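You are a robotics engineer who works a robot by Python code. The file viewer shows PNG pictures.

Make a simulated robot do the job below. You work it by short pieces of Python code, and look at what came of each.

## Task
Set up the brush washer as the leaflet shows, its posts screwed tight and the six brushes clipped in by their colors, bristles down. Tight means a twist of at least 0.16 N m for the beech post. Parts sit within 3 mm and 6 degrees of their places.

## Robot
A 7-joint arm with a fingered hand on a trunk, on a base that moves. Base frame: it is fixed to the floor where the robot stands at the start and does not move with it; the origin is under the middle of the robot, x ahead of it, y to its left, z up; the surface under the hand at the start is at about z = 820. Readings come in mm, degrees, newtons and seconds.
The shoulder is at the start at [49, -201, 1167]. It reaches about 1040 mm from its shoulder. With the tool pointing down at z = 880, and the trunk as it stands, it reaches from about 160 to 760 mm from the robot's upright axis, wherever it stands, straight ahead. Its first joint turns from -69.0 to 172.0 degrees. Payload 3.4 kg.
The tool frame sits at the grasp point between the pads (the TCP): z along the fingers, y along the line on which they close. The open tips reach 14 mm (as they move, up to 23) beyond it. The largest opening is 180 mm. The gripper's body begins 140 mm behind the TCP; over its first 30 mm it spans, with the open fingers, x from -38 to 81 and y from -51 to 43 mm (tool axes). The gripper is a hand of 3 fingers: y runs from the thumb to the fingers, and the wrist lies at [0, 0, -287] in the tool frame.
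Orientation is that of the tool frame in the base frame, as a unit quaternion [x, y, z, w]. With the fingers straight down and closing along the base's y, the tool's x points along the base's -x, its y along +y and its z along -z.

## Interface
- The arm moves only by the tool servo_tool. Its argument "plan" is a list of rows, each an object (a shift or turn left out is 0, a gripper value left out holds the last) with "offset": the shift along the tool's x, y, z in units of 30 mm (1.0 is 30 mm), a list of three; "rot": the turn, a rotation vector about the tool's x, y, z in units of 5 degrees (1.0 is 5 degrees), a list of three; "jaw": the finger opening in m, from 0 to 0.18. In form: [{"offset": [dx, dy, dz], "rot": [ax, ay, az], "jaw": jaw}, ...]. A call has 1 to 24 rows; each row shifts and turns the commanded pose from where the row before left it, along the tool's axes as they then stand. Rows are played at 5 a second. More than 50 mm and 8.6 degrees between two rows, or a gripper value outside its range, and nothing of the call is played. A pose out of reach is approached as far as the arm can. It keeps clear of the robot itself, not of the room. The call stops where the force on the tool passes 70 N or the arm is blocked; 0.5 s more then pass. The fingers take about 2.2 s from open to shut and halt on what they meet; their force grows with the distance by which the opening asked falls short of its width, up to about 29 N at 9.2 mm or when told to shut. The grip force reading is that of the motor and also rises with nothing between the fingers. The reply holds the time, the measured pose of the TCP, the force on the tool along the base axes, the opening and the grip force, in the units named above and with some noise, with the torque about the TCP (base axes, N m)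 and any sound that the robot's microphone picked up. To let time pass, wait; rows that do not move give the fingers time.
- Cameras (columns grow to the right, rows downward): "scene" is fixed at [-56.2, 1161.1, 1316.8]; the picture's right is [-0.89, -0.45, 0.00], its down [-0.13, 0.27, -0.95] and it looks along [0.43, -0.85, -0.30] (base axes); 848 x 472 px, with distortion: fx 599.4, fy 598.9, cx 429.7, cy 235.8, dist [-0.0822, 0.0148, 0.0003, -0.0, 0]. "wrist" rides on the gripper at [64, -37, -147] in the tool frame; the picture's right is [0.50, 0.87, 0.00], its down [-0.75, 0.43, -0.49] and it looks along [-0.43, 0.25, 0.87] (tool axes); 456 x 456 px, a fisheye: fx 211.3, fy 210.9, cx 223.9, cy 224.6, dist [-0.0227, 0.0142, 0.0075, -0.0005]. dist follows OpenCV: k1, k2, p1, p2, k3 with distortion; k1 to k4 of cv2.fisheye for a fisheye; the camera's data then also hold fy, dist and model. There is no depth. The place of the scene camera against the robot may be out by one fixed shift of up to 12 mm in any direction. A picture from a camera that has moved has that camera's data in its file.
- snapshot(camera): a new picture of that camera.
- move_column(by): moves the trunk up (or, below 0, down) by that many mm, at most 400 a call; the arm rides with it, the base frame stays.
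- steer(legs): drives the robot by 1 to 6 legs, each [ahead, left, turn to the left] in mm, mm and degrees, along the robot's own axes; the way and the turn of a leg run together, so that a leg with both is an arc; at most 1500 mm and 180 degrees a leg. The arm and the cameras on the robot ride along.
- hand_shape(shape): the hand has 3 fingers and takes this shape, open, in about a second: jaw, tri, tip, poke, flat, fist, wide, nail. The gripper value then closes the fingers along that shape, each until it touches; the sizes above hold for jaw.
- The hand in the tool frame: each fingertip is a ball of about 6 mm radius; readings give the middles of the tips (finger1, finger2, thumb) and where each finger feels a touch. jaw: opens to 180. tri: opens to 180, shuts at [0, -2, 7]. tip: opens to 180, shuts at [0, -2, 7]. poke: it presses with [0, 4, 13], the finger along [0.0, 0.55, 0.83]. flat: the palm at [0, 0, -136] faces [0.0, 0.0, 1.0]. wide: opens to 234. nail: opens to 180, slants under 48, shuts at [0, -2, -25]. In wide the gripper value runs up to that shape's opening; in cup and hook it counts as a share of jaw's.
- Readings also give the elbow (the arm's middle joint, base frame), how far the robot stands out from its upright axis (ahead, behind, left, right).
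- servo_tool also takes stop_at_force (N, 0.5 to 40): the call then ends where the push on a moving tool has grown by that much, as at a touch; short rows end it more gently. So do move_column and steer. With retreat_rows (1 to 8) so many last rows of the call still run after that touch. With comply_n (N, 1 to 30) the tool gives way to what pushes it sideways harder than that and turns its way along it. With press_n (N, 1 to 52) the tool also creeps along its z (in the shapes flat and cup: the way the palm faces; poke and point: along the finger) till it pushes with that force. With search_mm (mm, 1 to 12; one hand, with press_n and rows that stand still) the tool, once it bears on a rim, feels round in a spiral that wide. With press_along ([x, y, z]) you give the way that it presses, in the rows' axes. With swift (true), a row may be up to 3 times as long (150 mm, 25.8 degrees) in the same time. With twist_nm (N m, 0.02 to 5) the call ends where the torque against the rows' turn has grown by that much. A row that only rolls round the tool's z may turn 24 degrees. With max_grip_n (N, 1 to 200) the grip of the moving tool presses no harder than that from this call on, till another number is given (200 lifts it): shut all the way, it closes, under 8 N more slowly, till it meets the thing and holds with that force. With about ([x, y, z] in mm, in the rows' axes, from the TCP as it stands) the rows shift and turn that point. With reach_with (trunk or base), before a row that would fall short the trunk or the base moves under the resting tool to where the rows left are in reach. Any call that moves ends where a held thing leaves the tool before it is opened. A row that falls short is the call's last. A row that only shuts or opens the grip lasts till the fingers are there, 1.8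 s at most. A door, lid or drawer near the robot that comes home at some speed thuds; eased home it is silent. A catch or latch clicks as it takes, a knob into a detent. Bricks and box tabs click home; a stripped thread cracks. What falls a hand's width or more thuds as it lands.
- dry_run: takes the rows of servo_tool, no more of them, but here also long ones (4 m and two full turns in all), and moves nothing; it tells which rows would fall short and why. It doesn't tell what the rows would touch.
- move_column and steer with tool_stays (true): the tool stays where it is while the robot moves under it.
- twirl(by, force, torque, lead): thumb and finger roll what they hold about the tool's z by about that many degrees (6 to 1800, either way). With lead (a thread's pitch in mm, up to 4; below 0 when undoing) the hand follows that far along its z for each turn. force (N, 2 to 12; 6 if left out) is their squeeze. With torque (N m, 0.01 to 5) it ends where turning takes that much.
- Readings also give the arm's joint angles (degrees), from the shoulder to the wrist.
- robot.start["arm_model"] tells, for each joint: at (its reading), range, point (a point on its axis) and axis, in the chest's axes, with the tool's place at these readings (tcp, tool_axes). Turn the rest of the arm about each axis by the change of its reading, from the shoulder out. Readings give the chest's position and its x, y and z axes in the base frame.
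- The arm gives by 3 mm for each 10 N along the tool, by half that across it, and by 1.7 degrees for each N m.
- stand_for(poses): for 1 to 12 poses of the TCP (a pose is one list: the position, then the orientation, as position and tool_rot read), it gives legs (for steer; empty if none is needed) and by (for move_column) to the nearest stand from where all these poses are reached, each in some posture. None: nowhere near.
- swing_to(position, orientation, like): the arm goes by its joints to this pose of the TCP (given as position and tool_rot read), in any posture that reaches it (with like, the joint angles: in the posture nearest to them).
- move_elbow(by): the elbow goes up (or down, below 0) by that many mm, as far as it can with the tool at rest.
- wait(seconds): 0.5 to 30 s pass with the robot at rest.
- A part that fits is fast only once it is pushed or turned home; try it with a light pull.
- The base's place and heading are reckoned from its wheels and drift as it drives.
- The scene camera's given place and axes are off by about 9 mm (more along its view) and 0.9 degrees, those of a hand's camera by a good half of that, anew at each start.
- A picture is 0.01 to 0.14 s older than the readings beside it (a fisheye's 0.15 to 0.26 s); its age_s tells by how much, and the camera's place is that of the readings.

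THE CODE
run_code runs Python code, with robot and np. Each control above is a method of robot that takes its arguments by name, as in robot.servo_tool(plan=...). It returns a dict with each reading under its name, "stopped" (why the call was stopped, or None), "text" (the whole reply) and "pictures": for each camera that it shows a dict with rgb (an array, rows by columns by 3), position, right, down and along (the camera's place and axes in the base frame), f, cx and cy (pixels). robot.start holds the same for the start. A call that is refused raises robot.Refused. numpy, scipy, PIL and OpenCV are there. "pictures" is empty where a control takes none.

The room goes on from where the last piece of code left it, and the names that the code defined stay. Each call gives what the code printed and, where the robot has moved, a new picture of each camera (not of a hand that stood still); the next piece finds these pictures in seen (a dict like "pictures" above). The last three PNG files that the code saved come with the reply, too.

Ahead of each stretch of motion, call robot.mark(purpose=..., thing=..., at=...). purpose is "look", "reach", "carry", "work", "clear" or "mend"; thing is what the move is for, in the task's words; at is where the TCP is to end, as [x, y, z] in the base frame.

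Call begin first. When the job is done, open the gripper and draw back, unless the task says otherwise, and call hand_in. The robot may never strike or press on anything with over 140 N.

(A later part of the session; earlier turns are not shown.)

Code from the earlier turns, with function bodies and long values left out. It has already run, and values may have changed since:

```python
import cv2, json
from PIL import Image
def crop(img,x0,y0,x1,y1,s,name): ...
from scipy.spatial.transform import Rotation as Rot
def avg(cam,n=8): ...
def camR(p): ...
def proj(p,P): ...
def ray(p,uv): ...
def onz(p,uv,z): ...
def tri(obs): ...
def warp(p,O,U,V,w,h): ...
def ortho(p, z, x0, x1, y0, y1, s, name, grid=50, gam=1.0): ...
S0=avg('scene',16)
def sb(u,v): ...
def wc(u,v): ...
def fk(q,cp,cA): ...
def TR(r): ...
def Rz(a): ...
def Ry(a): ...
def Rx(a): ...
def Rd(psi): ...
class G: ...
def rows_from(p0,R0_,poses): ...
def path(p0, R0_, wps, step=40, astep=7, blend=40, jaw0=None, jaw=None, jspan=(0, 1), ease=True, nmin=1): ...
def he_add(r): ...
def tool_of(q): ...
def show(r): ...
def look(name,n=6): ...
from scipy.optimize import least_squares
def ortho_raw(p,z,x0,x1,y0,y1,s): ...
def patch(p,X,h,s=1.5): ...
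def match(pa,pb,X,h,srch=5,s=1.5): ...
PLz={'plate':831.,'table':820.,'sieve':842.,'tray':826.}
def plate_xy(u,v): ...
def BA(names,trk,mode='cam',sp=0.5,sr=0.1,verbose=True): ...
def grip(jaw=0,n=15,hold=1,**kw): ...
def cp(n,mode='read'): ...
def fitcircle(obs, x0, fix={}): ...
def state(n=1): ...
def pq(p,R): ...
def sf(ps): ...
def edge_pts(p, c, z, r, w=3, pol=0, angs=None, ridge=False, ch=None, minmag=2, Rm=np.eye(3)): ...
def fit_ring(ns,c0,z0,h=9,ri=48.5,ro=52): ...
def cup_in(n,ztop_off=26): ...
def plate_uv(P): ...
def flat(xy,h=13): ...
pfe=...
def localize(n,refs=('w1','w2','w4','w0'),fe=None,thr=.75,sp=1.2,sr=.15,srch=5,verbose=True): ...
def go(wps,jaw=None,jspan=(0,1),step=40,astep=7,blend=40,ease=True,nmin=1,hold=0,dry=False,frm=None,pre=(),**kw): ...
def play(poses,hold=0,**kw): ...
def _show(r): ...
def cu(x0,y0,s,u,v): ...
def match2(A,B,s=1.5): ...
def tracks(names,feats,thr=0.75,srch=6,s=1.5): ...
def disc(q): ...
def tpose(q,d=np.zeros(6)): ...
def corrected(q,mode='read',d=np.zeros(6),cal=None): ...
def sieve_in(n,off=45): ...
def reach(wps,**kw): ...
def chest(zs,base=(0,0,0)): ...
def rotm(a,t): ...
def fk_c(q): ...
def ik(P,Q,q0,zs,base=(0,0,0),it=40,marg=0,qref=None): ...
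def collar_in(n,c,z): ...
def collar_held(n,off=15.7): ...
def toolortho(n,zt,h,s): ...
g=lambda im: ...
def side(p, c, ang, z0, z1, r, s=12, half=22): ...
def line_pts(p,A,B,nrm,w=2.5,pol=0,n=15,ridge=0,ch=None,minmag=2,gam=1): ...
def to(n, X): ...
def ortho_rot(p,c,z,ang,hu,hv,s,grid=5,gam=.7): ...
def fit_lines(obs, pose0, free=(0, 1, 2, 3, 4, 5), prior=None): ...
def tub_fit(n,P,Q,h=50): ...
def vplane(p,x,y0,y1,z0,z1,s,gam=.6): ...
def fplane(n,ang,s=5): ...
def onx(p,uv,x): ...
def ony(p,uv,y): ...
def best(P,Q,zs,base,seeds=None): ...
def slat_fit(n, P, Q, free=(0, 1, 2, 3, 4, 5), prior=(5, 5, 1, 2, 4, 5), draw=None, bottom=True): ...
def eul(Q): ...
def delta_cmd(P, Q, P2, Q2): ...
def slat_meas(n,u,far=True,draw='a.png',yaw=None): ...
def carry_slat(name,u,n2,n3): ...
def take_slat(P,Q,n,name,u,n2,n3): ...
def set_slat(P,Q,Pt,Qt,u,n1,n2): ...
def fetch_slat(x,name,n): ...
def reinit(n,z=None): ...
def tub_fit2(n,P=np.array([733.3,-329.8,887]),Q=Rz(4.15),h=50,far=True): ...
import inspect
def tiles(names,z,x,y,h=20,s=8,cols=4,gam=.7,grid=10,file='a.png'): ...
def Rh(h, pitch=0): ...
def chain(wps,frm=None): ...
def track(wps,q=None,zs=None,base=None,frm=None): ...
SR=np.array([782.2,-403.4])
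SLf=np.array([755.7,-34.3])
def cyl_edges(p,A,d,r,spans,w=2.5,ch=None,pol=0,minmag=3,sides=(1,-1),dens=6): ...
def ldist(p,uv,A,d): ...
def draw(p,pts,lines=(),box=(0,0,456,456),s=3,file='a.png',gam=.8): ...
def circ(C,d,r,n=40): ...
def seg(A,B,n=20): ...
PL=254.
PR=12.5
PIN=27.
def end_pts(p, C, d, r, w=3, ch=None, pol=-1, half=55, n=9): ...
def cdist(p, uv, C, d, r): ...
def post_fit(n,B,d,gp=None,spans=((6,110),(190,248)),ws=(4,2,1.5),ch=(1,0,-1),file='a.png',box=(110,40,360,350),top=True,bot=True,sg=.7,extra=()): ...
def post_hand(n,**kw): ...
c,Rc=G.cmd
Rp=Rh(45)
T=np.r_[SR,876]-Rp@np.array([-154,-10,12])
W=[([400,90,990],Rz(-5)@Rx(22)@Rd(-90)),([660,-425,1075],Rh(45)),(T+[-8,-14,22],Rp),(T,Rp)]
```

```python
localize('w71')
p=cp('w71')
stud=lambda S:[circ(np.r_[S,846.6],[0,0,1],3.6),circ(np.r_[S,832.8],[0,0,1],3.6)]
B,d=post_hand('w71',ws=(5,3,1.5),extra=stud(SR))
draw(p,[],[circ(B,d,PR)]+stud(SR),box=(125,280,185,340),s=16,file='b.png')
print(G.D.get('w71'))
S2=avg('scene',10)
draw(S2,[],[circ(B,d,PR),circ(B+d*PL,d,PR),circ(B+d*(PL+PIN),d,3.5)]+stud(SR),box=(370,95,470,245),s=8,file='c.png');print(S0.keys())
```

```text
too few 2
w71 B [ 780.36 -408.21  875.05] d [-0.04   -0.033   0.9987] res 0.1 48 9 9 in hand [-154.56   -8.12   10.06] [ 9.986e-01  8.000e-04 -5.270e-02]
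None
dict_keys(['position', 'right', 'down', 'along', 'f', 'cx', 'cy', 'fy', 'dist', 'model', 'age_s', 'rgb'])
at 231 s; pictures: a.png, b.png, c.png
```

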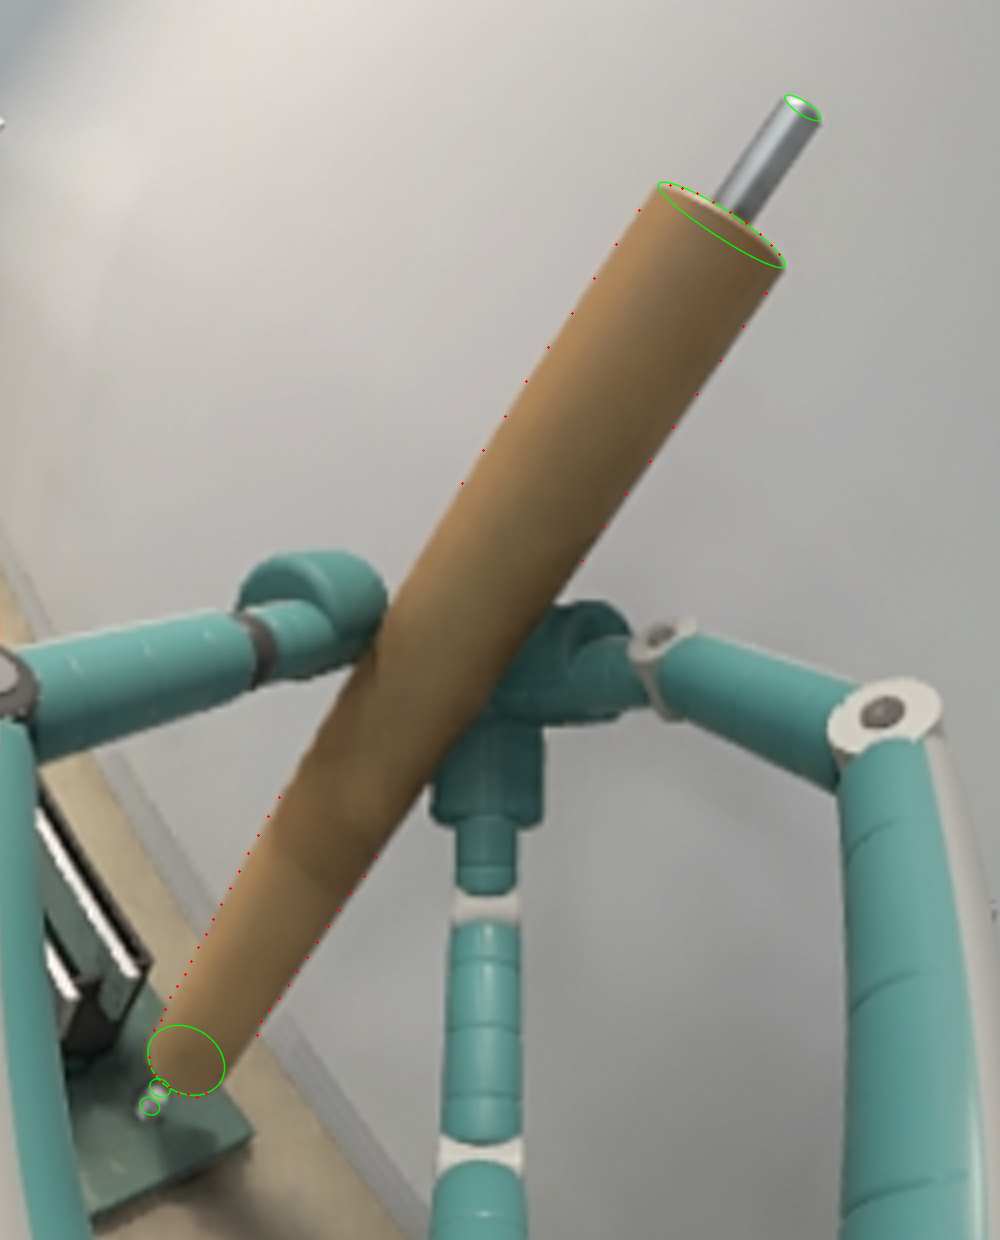

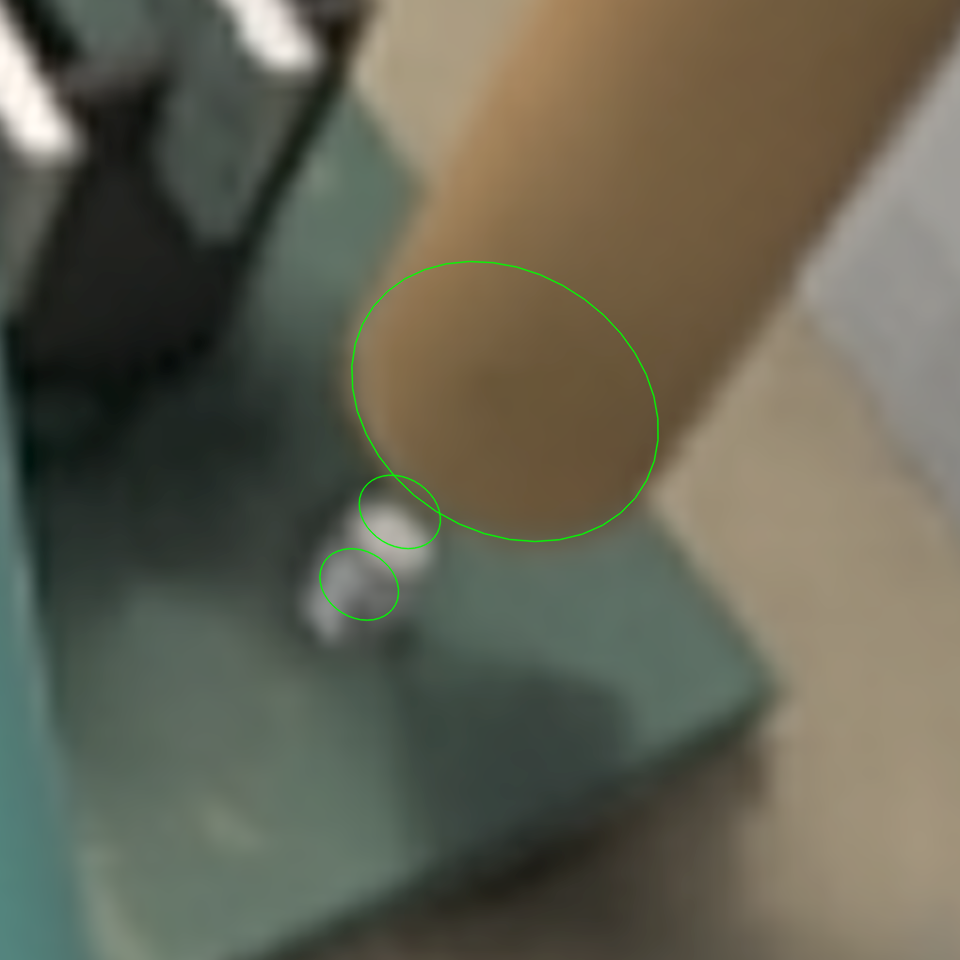

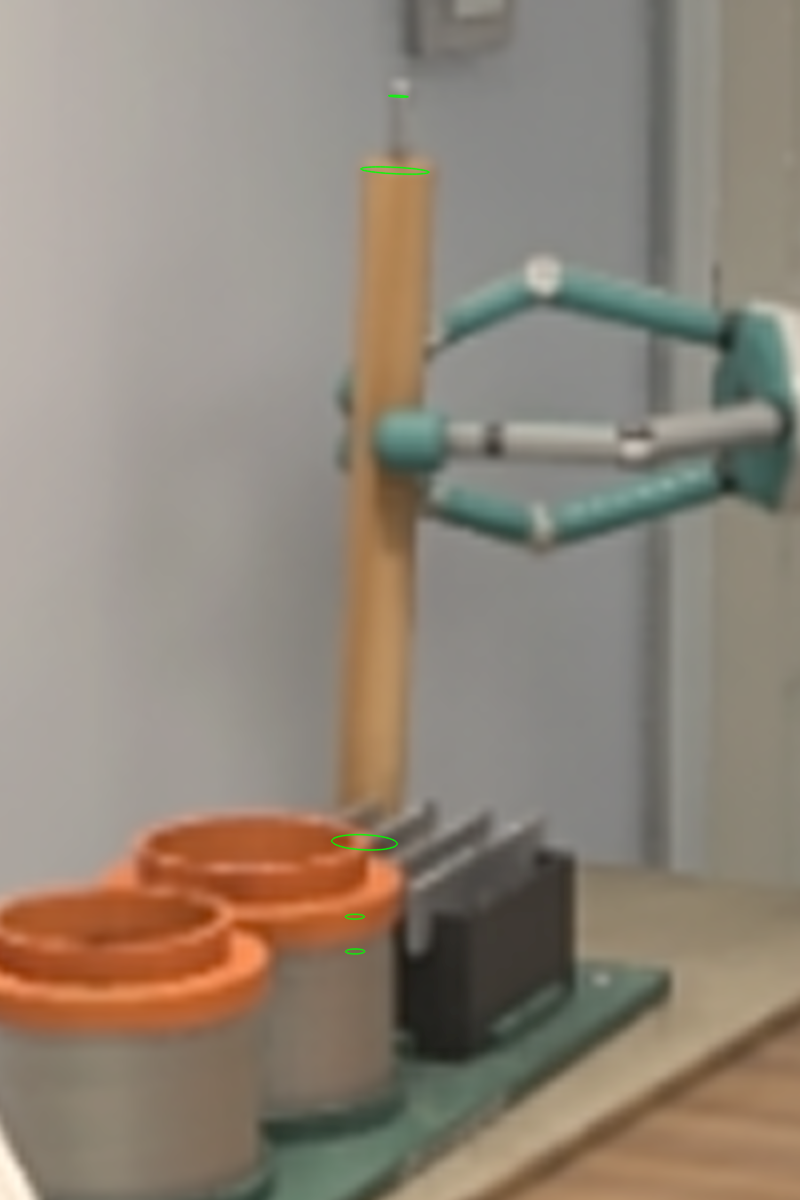

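```python
a=ortho(p,846.6,762,802,-423,-383,14,None,grid=5,gam=.7)
b=ortho(p,B[2],760,800,-428,-388,14,None,grid=5,gam=.7)
c_=ortho(p,832.8,700,830,-460,-330,4.3077,None,grid=10,gam=.7)
d_=ortho(cp('w2'),832.8,700,830,-460,-330,4.3077,None,grid=10,gam=.7)
Image.fromarray(np.vstack([np.hstack([a,b]),np.hstack([cv2.resize(c_,(560,560)),cv2.resize(d_,(560,560))])])).save('a.png')
print(p['position'],p['P'],G.cmd[0])
```

```text
[ 648.16424298 -497.09198075 1092.57163441] [ 778.45880639 -420.34132333 1029.66219455] [ 780.78578644 -418.95634919 1030.        ]
at 231 s; pictures: a.png
```

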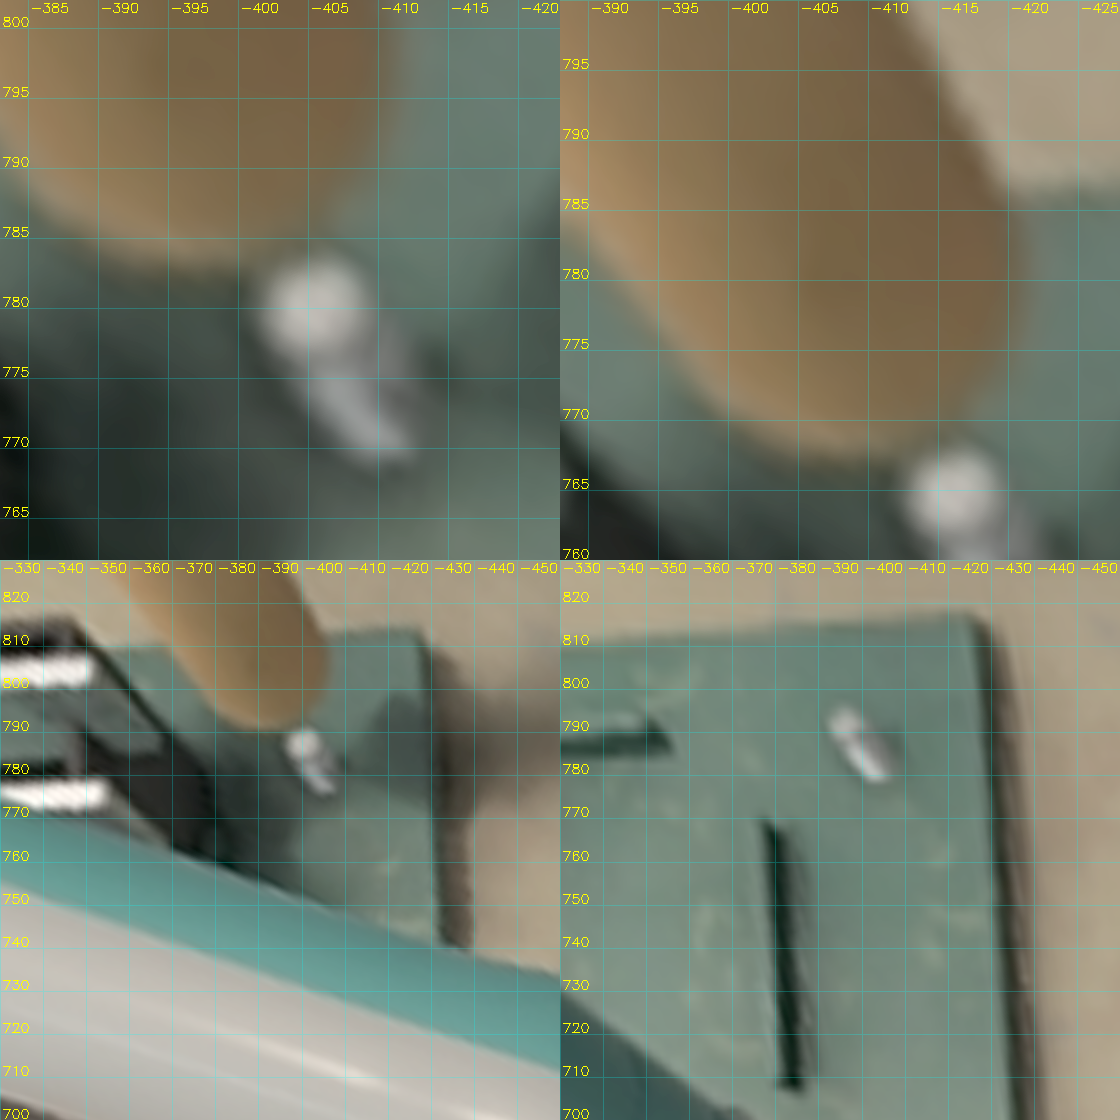

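```python
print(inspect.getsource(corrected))
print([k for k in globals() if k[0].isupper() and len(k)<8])
print(PLz,len(pfe),pfe[:40])
a=ortho(p,832.8,600,850,-460,10,3,None,grid=25,gam=.7)
b=ortho(cp('w1'),832.8,600,850,-460,10,3,None,grid=25,gam=.7)
Image.fromarray(np.vstack([a,b])).save('a.png')
```

```text
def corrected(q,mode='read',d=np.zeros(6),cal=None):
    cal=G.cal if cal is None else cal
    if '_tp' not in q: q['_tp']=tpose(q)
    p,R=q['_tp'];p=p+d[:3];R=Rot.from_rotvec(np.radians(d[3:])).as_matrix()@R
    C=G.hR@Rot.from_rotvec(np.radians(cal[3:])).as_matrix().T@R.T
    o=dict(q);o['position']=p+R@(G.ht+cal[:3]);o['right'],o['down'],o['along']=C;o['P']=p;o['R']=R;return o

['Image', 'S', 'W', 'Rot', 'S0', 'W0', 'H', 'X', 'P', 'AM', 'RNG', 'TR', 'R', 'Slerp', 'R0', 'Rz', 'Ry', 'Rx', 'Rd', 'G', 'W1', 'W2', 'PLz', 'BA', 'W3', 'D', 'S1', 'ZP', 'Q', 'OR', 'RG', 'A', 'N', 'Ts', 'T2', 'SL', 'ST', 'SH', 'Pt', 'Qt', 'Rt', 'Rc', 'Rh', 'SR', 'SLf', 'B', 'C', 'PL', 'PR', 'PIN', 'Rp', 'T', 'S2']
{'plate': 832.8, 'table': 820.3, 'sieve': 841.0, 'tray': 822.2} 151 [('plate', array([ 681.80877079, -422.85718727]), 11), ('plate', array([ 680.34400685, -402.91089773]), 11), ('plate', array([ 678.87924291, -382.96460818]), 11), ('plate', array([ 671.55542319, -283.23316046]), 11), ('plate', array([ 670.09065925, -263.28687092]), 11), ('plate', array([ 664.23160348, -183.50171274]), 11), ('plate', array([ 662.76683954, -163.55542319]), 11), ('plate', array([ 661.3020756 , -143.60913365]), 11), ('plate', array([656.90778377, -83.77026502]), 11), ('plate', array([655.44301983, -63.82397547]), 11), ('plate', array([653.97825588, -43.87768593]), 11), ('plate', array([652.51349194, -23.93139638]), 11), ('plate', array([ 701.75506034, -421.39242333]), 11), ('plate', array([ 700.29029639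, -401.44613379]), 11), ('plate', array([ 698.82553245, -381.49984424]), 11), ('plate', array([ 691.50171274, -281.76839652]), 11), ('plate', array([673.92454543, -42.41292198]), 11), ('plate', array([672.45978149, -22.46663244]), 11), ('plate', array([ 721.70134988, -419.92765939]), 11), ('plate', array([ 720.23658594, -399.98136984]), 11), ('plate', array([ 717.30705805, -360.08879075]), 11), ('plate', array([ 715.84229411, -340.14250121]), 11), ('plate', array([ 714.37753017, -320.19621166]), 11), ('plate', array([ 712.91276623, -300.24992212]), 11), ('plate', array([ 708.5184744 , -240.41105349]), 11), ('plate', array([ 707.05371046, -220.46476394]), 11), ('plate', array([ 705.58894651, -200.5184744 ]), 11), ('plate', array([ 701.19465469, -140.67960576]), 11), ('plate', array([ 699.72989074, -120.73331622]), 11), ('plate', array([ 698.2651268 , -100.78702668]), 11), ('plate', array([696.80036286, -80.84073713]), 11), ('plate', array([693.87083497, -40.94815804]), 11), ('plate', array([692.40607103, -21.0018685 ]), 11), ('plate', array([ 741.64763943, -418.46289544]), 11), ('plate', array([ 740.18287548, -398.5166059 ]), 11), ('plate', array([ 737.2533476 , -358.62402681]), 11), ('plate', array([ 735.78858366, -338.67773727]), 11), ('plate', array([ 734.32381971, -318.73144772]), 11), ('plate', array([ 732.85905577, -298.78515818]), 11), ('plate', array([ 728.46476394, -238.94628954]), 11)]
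at 231 s; pictures: a.png
```

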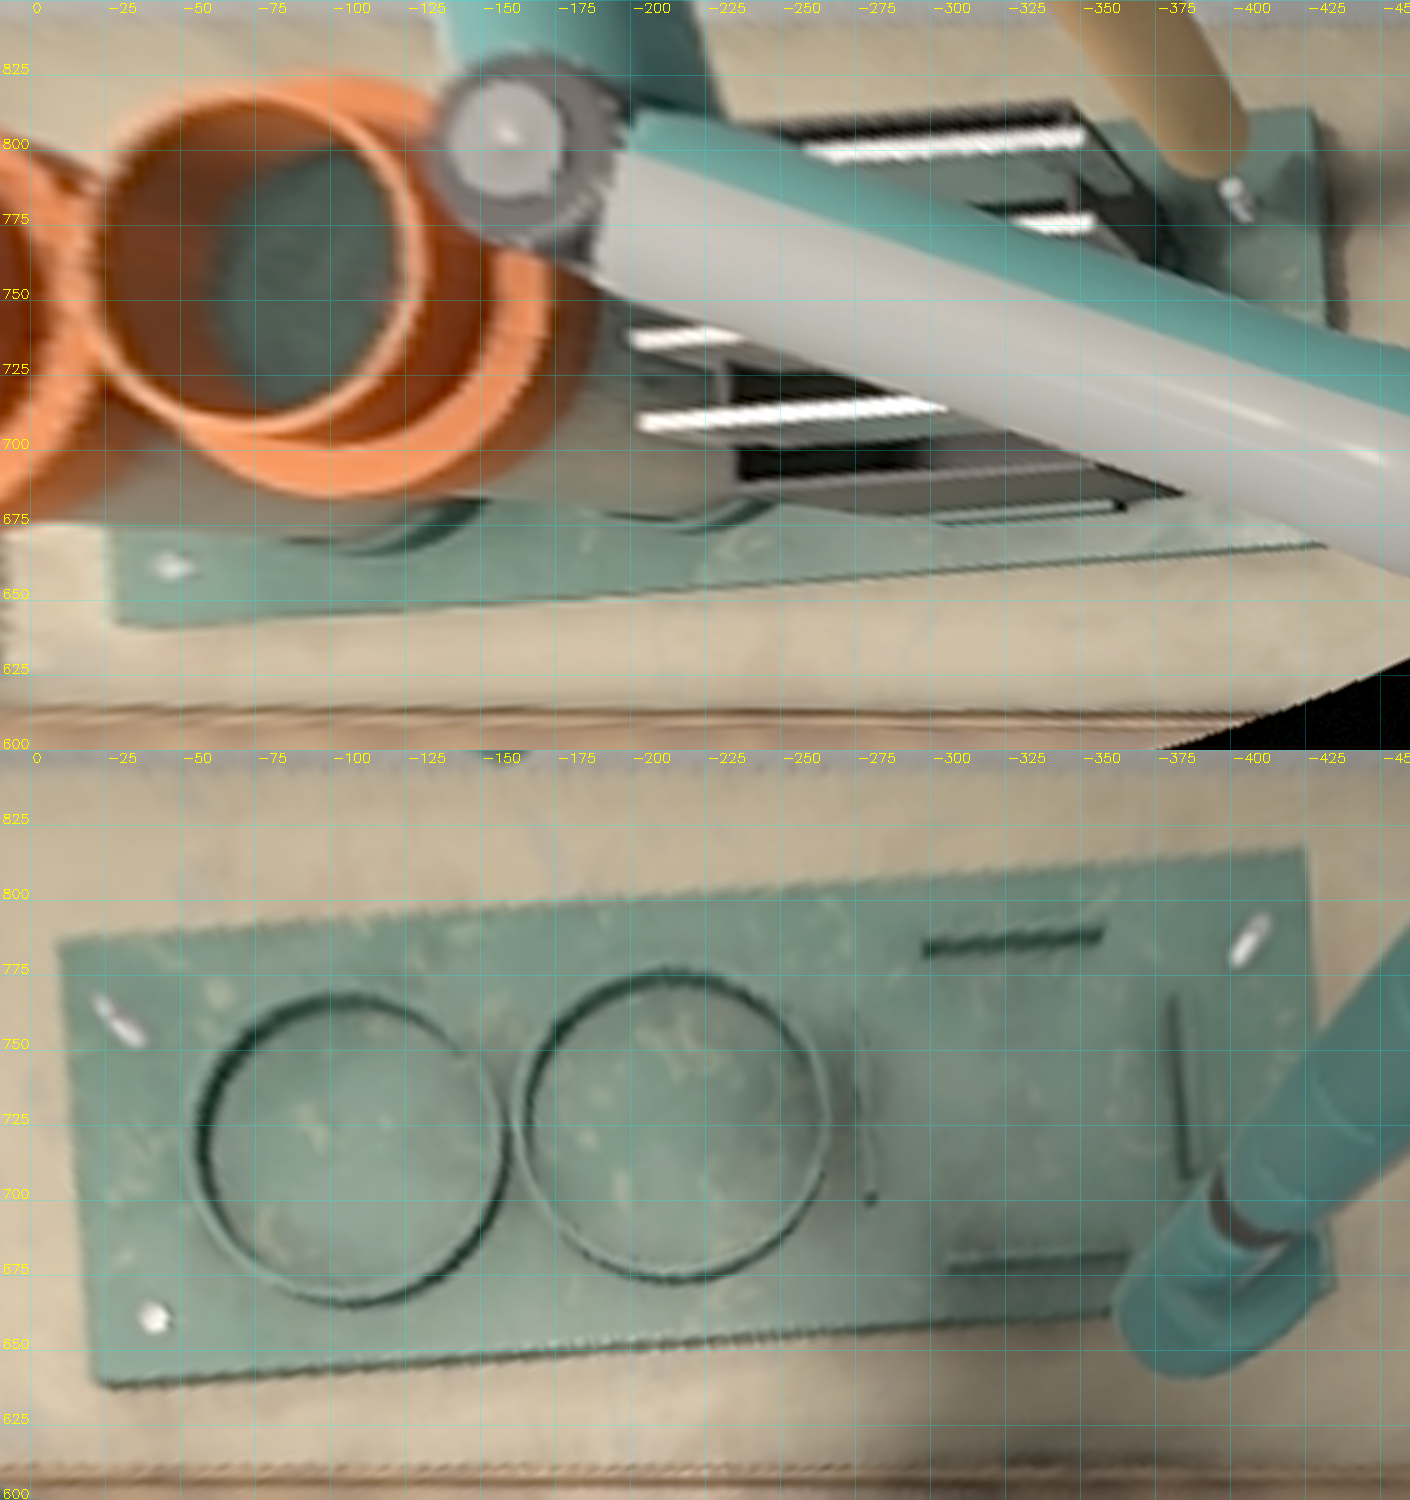

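```python
ex=Rz(4.13)@[1,0,0];ey=Rz(4.13)@[0,1,0];PC=np.r_[(SR+SLf)/2,832.8]
def PP(u,v,z=832.8): return np.r_[(PC+u*ex+v*ey)[:2],z]
def uv_(X): return ((X-PC)@ex,(X-PC)@ey)
gch=[-1,1,0]
for n in ['w0','w1','w2','w4','w11','w19','w29','w71']:
    q=cp(n);o=[]
    for nm,A,B_,nr,k in [('far',PP(32,-200),PP(32,200),ex,0),('near',PP(-118,-200),PP(-118,200),-ex,0),('right',PP(-100,-208),PP(28,-208),-ey,1),('left',PP(-100,208),PP(28,208),ey,1)]:
        e=line_pts(q,A,B_,nr,w=5,pol=-1,n=30,ch=gch,minmag=1.5)
        v=np.array([uv_(onz(q,x,832.8)) for x in e]).reshape(-1,2)
        o.append((nm,len(v),np.round(np.percentile(v[:,k],[25,50,75]),1).tolist() if len(v) else None))
    print(n,o)
for n in ['w66','w64','w58','w40','w35']:
    q=cp(n)
    for c0 in[(723.5,-214.6),(715,-108)]:
        e=edge_pts(q,c0,924,38,w=3,ch=[1,0,0]);
        if len(e)>10: print(n,len(e),fitcircle([(q,e,0,0)],[*c0,924,38],fix={2:924}))
tiles(['w66','w64','w40','w71'],924,723.5,-214.6,h=60,s=4,cols=4,grid=20)
```

```text
w0 [('far', 24, [31.7, 32.6, 33.0]), ('near', 25, [-118.4, -117.7, -116.9]), ('right', 30, [-209.4, -208.7, -207.4]), ('left', 30, [208.1, 208.7, 209.2])]
w1 [('far', 30, [32.5, 33.0, 33.6]), ('near', 26, [-117.4, -117.1, -116.3]), ('right', 18, [-209.7, -209.1, -208.2]), ('left', 30, [207.2, 207.8, 208.4])]
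w2 [('far', 24, [32.8, 33.4, 34.0]), ('near', 26, [-116.5, -116.1, -115.5]), ('right', 30, [-211.9, -211.3, -210.8]), ('left', 25, [205.0, 206.1, 207.3])]
w4 [('far', 18, [33.6, 34.0, 34.2]), ('near', 30, [-115.3, -115.0, -114.8]), ('right', 10, [-212.3, -212.3, -212.0]), ('left', 25, [205.3, 206.4, 207.4])]
w11 [('far', 11, [33.5, 33.6, 33.7]), ('near', 28, [-115.5, -115.1, -114.6]), ('right', 30, [-208.9, -208.6, -208.2]), ('left', 0, None)]
w19 [('far', 23, [33.2, 33.9, 34.3]), ('near', 30, [-115.5, -115.3, -115.0]), ('right', 30, [-209.2, -208.7, -208.5]), ('left', 13, [207.8, 208.1, 208.8])]
w29 [('far', 18, [31.3, 33.4, 34.0]), ('near', 30, [-115.7, -115.4, -114.9]), ('right', 30, [-209.1, -208.9, -208.6]), ('left', 8, [204.7, 206.0, 209.8])]
w71 [('far', 8, [30.5, 32.5, 36.4]), ('near', 30, [-116.1, -115.8, -115.1]), ('right', 16, [-212.3, -212.1, -211.6]), ('left', 11, [205.4, 208.0, 212.1])]
w66 61 (array([ 723.21, -215.5 ,  924.  ,   37.07]), np.float64(0.38))
w64 64 (array([ 723.57, -215.16,  924.  ,   36.94]), np.float64(0.39))
w64 12 (array([656.8 , 184.69, 924.  , 334.15]), np.float64(0.3))
w58 49 (array([ 721.75, -214.45,  924.  ,   37.69]), np.float64(0.73))
w40 58 (array([ 723.09, -213.97,  924.  ,   37.44]), np.float64(0.57))
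w40 33 (array([ 716.8 , -107.96,  924.  ,   38.14]), np.float64(1.06))
w35 42 (array([ 724.24, -214.55,  924.  ,   35.83]), np.float64(0.15))
w35 12 (array([ 713.69, -106.53,  924.  ,   36.03]), np.float64(0.26))
at 231 s; pictures: a.png
```

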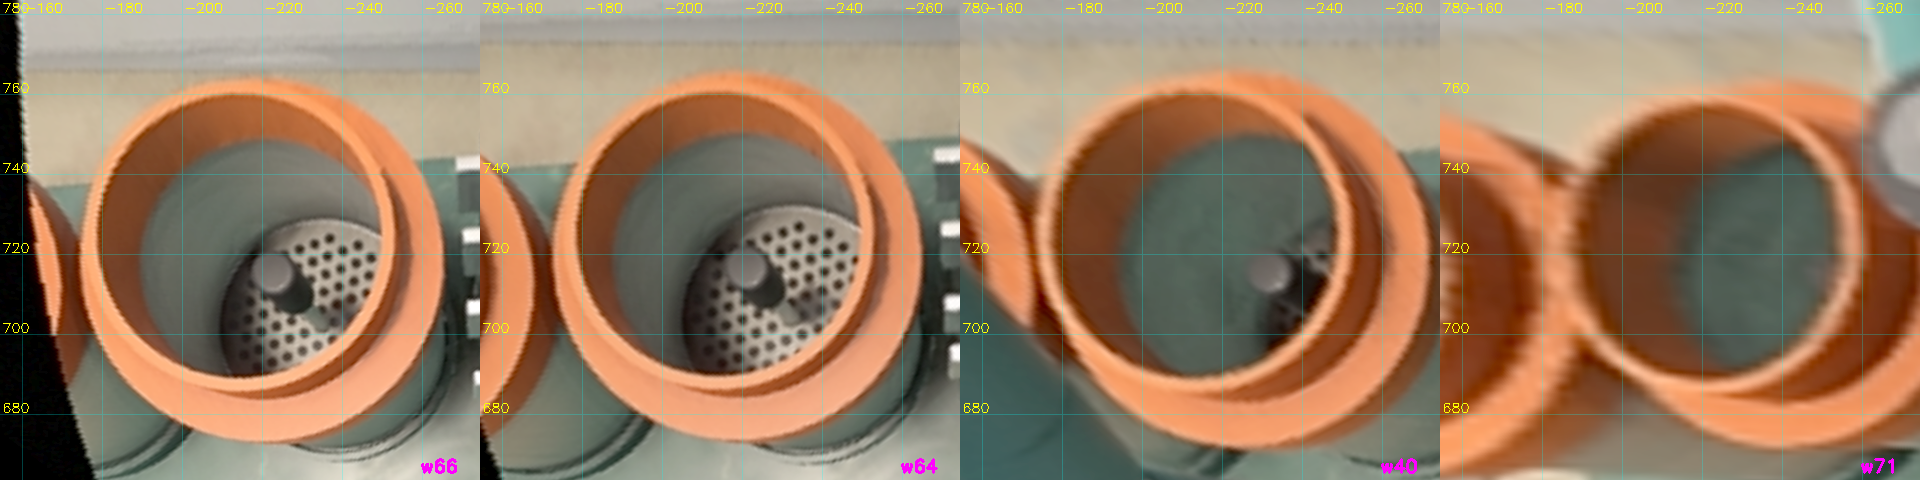

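```python
CUP=[(715.3,-107.8),(723.4,-214.9)]
def side_loc(n,pts=(),edges=('near','far','right'),cups=(0,1),d0=None,sp=2.5,sr=.2,spans=None,file='a.png',box=(0,100,230,400)):
    if d0 is not None: G.D[n]=np.array(d0,float)
    L={'far':(PP(33.6,-205),PP(33.6,205),ex),'near':(PP(-115.3,-200),PP(-115.3,200),-ex),'right':(PP(-110,-208.8),PP(30,-208.8),-ey),'left':(PP(-110,208.3),PP(30,208.3),ey)}
    for w in(4,2):
        q=cp(n);E=[];C=[]
        for k in edges:
            A,B_,nr=L[k];a,b=(0,1) if not spans or k not in spans else spans[k]
            E+=[(x,A,B_) for x in line_pts(q,A+a*(B_-A),A+b*(B_-A),nr,w=w,pol=-1,n=max(3,int(np.linalg.norm(B_-A)*(b-a)/15)),ch=gch,minmag=1.5)]
        for k in cups: C+=[(x,CUP[k]) for x in edge_pts(q,CUP[k],924,37.2,w=w,ridge=1,ch=[1,1,0],angs=np.arange(0,360,12),minmag=1)]
        def res(d,raw=False):
            c=corrected(G.pics[n],'read',d);r=[]
            for x,A,B_ in E:
                nn=np.cross(A-c['position'],B_-c['position']);r.append(ray(c,x)@nn/np.linalg.norm(nn)*211)
            for x,cc in C:
                X=onz(c,x,924);v=X[:2]-cc;Y=np.r_[cc+v/np.linalg.norm(v)*37.2,924];t=np.r_[-v[1],v[0],0];nn=np.cross(Y-c['position'],t);r.append(ray(c,x)@nn/np.linalg.norm(nn)*211)
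            for X,x in pts: r+=list((proj(c,np.array(X,float))-x)*2)
            r=np.array(r)
            if raw: return r
            r=r/.35;return np.r_[np.sign(r)*np.sqrt(np.log1p(r*r))*.7,d[:3]/sp,d[3:]/sr]
        s=least_squares(res,G.D.get(n,np.zeros(6)));G.D[n]=s.x
    print(n,'D',s.x.round(2),len(E),len(C),'med',np.median(abs(res(s.x,True))).round(2),'pts',res(s.x,True)[len(E)+len(C):].round(2)/2)
    q=cp(n)
    if file: draw(q,[e[0] for e in E+C],[seg(*L[k][:2]) for k in edges]+[circ(np.r_[c,924],[0,0,1],37.2) for c in CUP]+stud(SR)+stud(SLf),box=box,s=5,file=file)
uvS=proj(p,np.array([779.8,-405.5,846.6]))
side_loc('w71',pts=[(np.r_[SR,846.6],uvS)],d0=[1,1,3,0,0,0],spans={'far':(0,.04),'right':(.55,1),'near':(.1,1)})
B,d=post_hand('w71',ws=(2,1.5),file=None)
print(onz(cp('w71'),uvS,846.6))
```

```text
w71 D [-0.04  1.35  2.6   0.19 -0.18  0.23] 30 57 med 0.19 pts [0.615 0.43 ]
w71 B [ 780.74 -406.33  877.7 ] d [-0.0428 -0.0366  0.9984] res 0.1 48 9 9 in hand [-154.55   -8.13   10.04] [ 9.986e-01  9.000e-04 -5.250e-02]
[ 781.70442215 -402.52227226  846.6       ]
at 231 s; pictures: a.png
```

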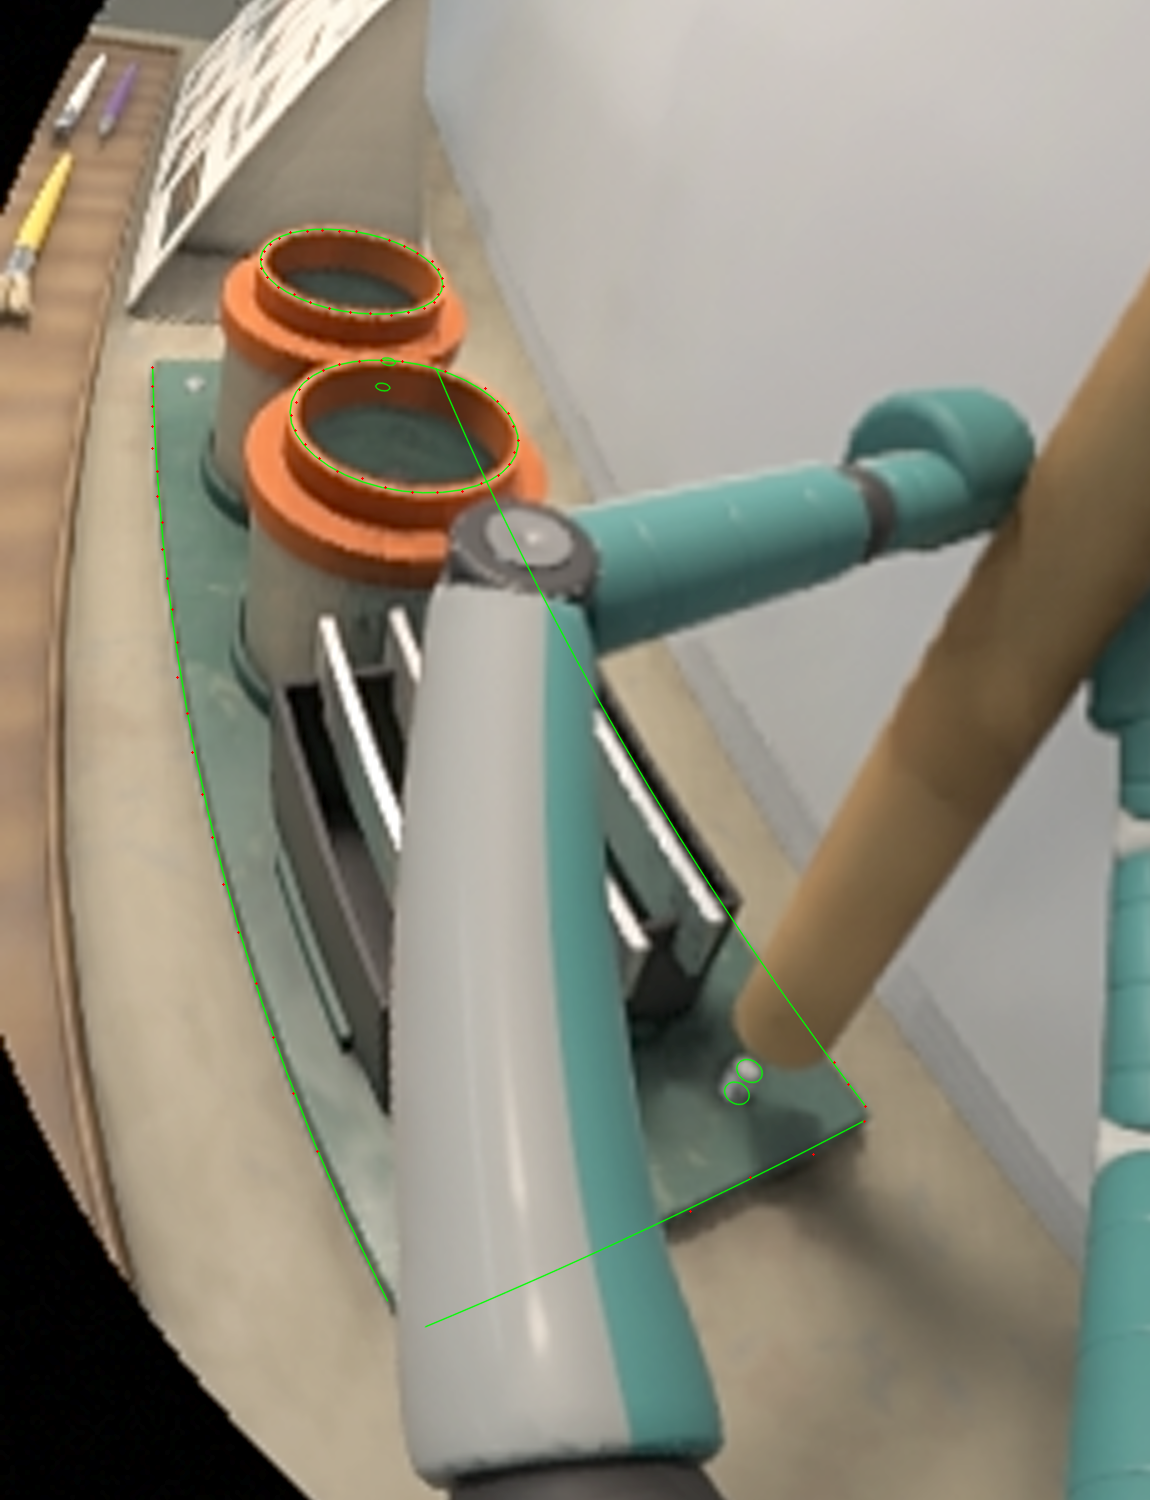

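```python
def rot_to(a,b):
    a=np.array(a,float)/np.linalg.norm(a);b=np.array(b,float)/np.linalg.norm(b);v=np.cross(a,b);s=np.linalg.norm(v)
    return np.eye(3) if s<1e-9 else Rot.from_rotvec(v/s*np.arctan2(s,a@b)).as_matrix()
def move_obj(n,B,Bt,dR=np.eye(3)):
    P=cp(n)['P'];Pn=np.array(Bt)+dR@(P-B);return G.cmd[0]+(Pn-P),dR@G.cmd[1]
ST_=np.array([781.8,-402.7])
t,Rt=move_obj('w71',B,np.r_[ST_,853],rot_to(d,[0,0,1]));print(t,G.cmd[0])
r=go([(t,Rt)],step=6,astep=1,hold=1)
look('w72',6);side_loc('w72',d0=G.D['w71'],spans={'far':(0,.04),'right':(.55,1),'near':(.1,1)},file=None)
B,d=post_hand('w72',ws=(3,1.5),extra=stud(SR))
```

```text
[ 788.47219625 -409.66445398 1005.6136121 ] [ 780.78578644 -418.95634919 1030.        ]
t 232.1 p [ 787.5 -409.  1005.3] z [ 0.707  0.705 -0.055] y [ 0.706 -0.708 -0.001] F [0.5, -0.3, -1.4] T [0.01, 0.03, -0.02] open 30.4 gf 15.2 stop None
   q [32.6, 41.3, -17.0, 64.7, 127.5, -50.2, 5.6] tips [[4.0, 9.5, 2.8], [-4.9, 9.2, 2.1], [0.1, -23.5, 5.8]] {'touch': [[2.8, 5.9, 2.9], [-3.9, 6.3, 3.1], [-0.1, -20.0, 6.4]]}
   err [-1.   0.7 -0.3] [-0.07 -0.19 -0.07]
w72 [ 787.7 -410.7 1005.9]
w72 D [ 0.94  1.93  0.81  0.18 -0.32  0.23] 30 58 med 0.23 pts []
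w72 B [ 784.87 -398.97  851.46] d [-0.005  -0.0113  0.9999] res 0.12 48 9 9 in hand [-154.52   -8.69   11.11] [ 0.9982  0.006  -0.0598]
at 232 s; pictures: scene, wrist, a.png
```

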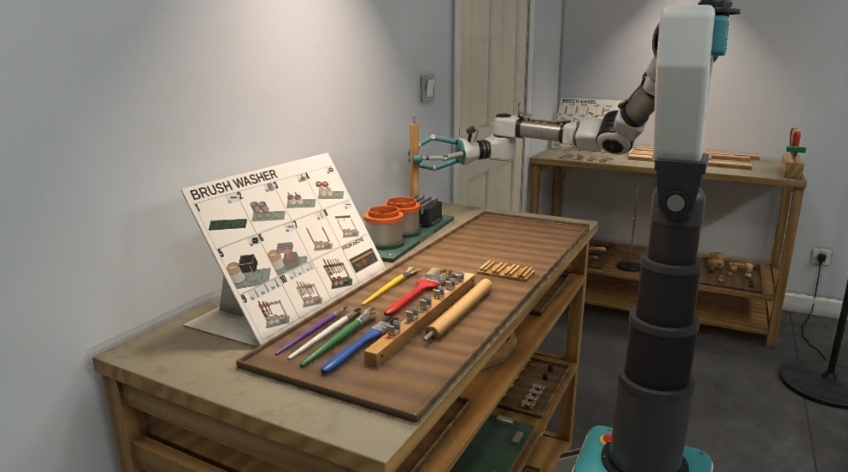

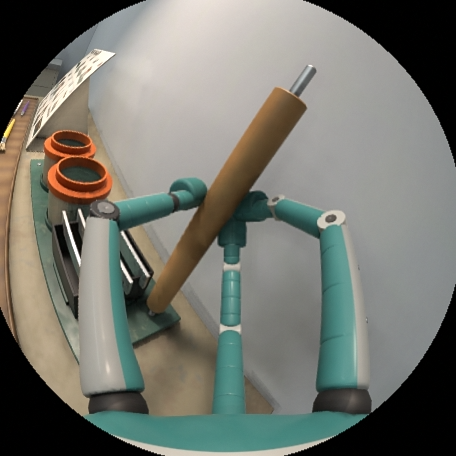

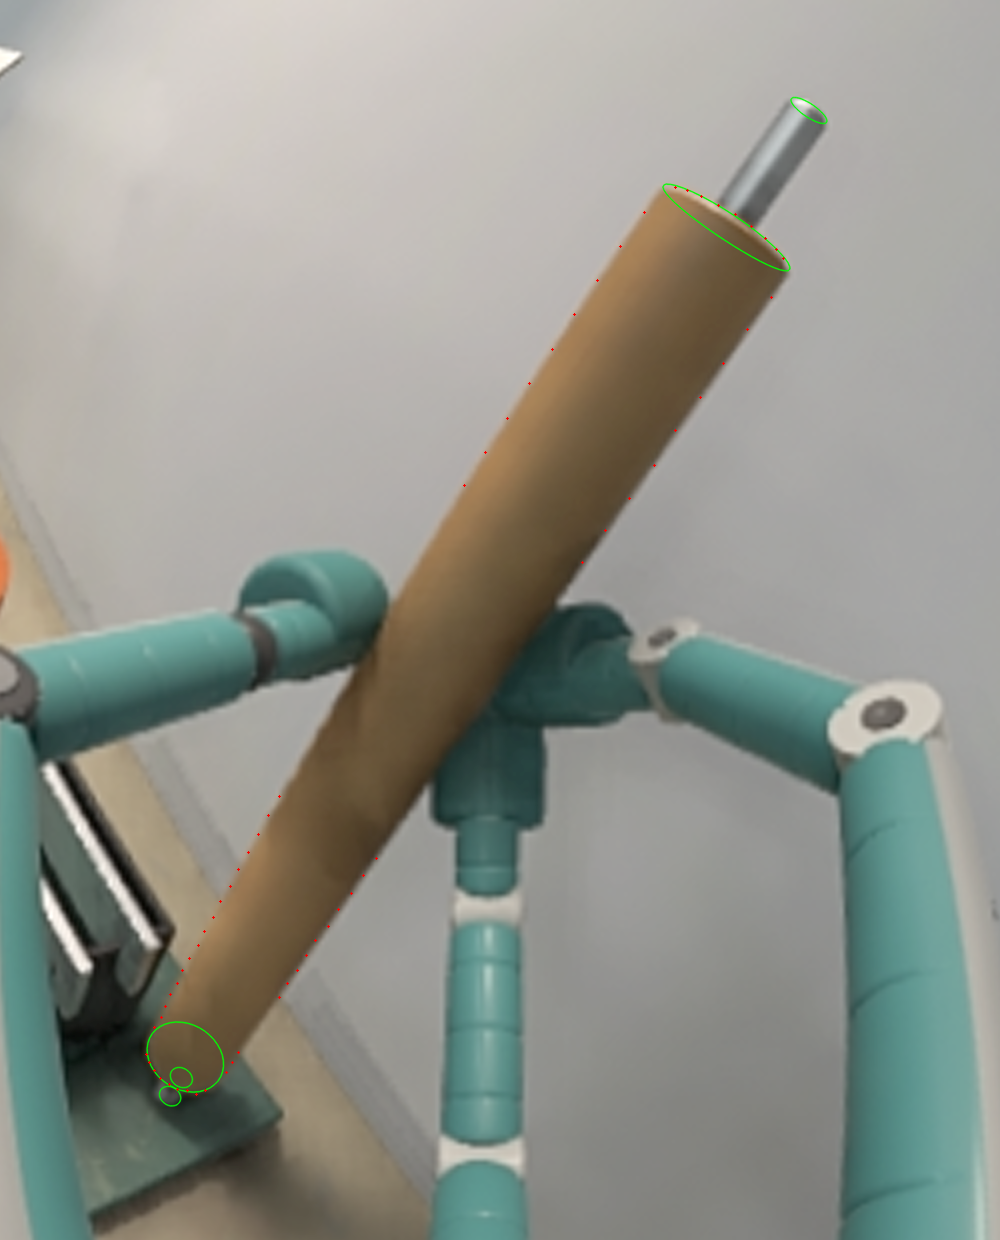

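```python
tiles(['w71','w72'],832.8,790,-405,h=32,s=12,cols=2,grid=5,gam=.6)
print(cp('w71')['P'],cp('w72')['P'])
```

```text
[ 778.42183728 -418.99399904 1032.25765206] [ 788.30243984 -407.51021569 1006.35221122]
at 232 s; pictures: a.png
```

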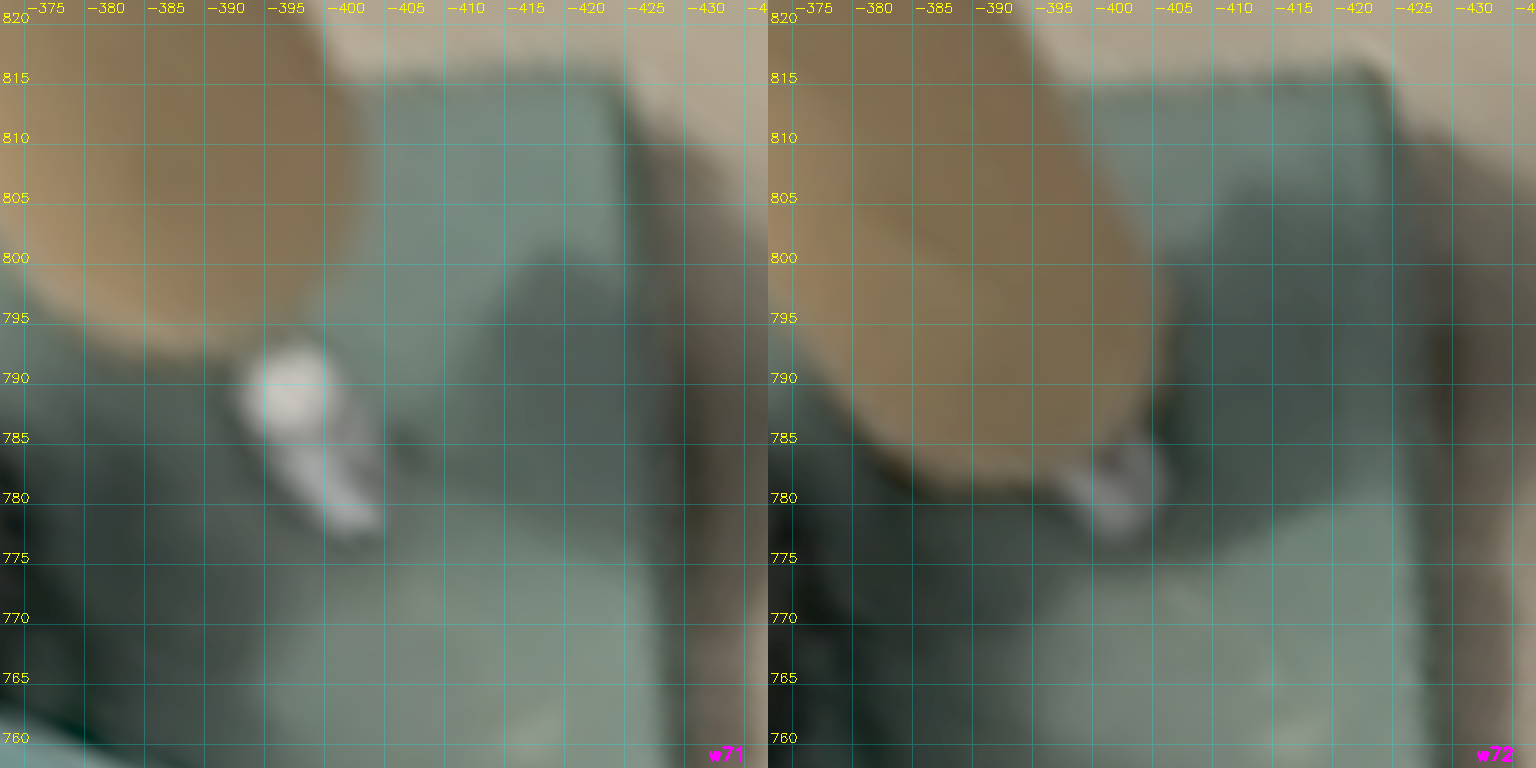

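```python
ST_=np.array([781.5,-402.2])
t,Rt=move_obj('w72',B,np.r_[ST_,851],rot_to(d,[0,0,1]))
r=go([(t,Rt)],step=2.5,astep=.5,ease=False,hold=1)
look('w73',6);side_loc('w73',d0=G.D['w72'],spans={'far':(0,.04),'right':(.55,1),'near':(.1,1)},file=None)
B,d=post_hand('w73',ws=(3,1.5),file=None)
tiles(['w72','w73'],832.8,790,-405,h=32,s=12,cols=2,grid=5,gam=.6)
```

```text
t 233.0 p [ 784.4 -410.2 1004.7] z [ 0.703  0.708 -0.064] y [ 0.709 -0.705  0.003] F [-0.4, 0.6, -0.6] T [0.0, -0.04, 0.02] open 30.4 gf 14.6 stop None
   q [32.1, 42.1, -17.3, 66.1, 127.1, -49.5, 6.4] tips [[4.0, 9.5, 2.8], [-4.9, 9.2, 2.1], [0.1, -23.5, 5.8]] {'touch': [[2.6, 5.4, 2.8], [-3.7, 6.2, 4.1], [0.0, -20.4, 6.7]]}
   err [-1.5  0.9 -0.5] [ 0.06 -0.26  0.2 ]
w73 [ 785.5 -412.4 1006.1]
w73 D [ 0.96  3.59 -0.69  0.08 -0.24  0.12] 30 55 med 0.16 pts []
w73 B [ 781.4  -400.48  849.71] d [ 1.e-04 -7.e-04  1.e+00] res 0.11 48 9 9 in hand [-154.52   -8.71   11.26] [ 0.9981  0.0061 -0.061 ]
at 233 s; pictures: scene, wrist, a.png
```

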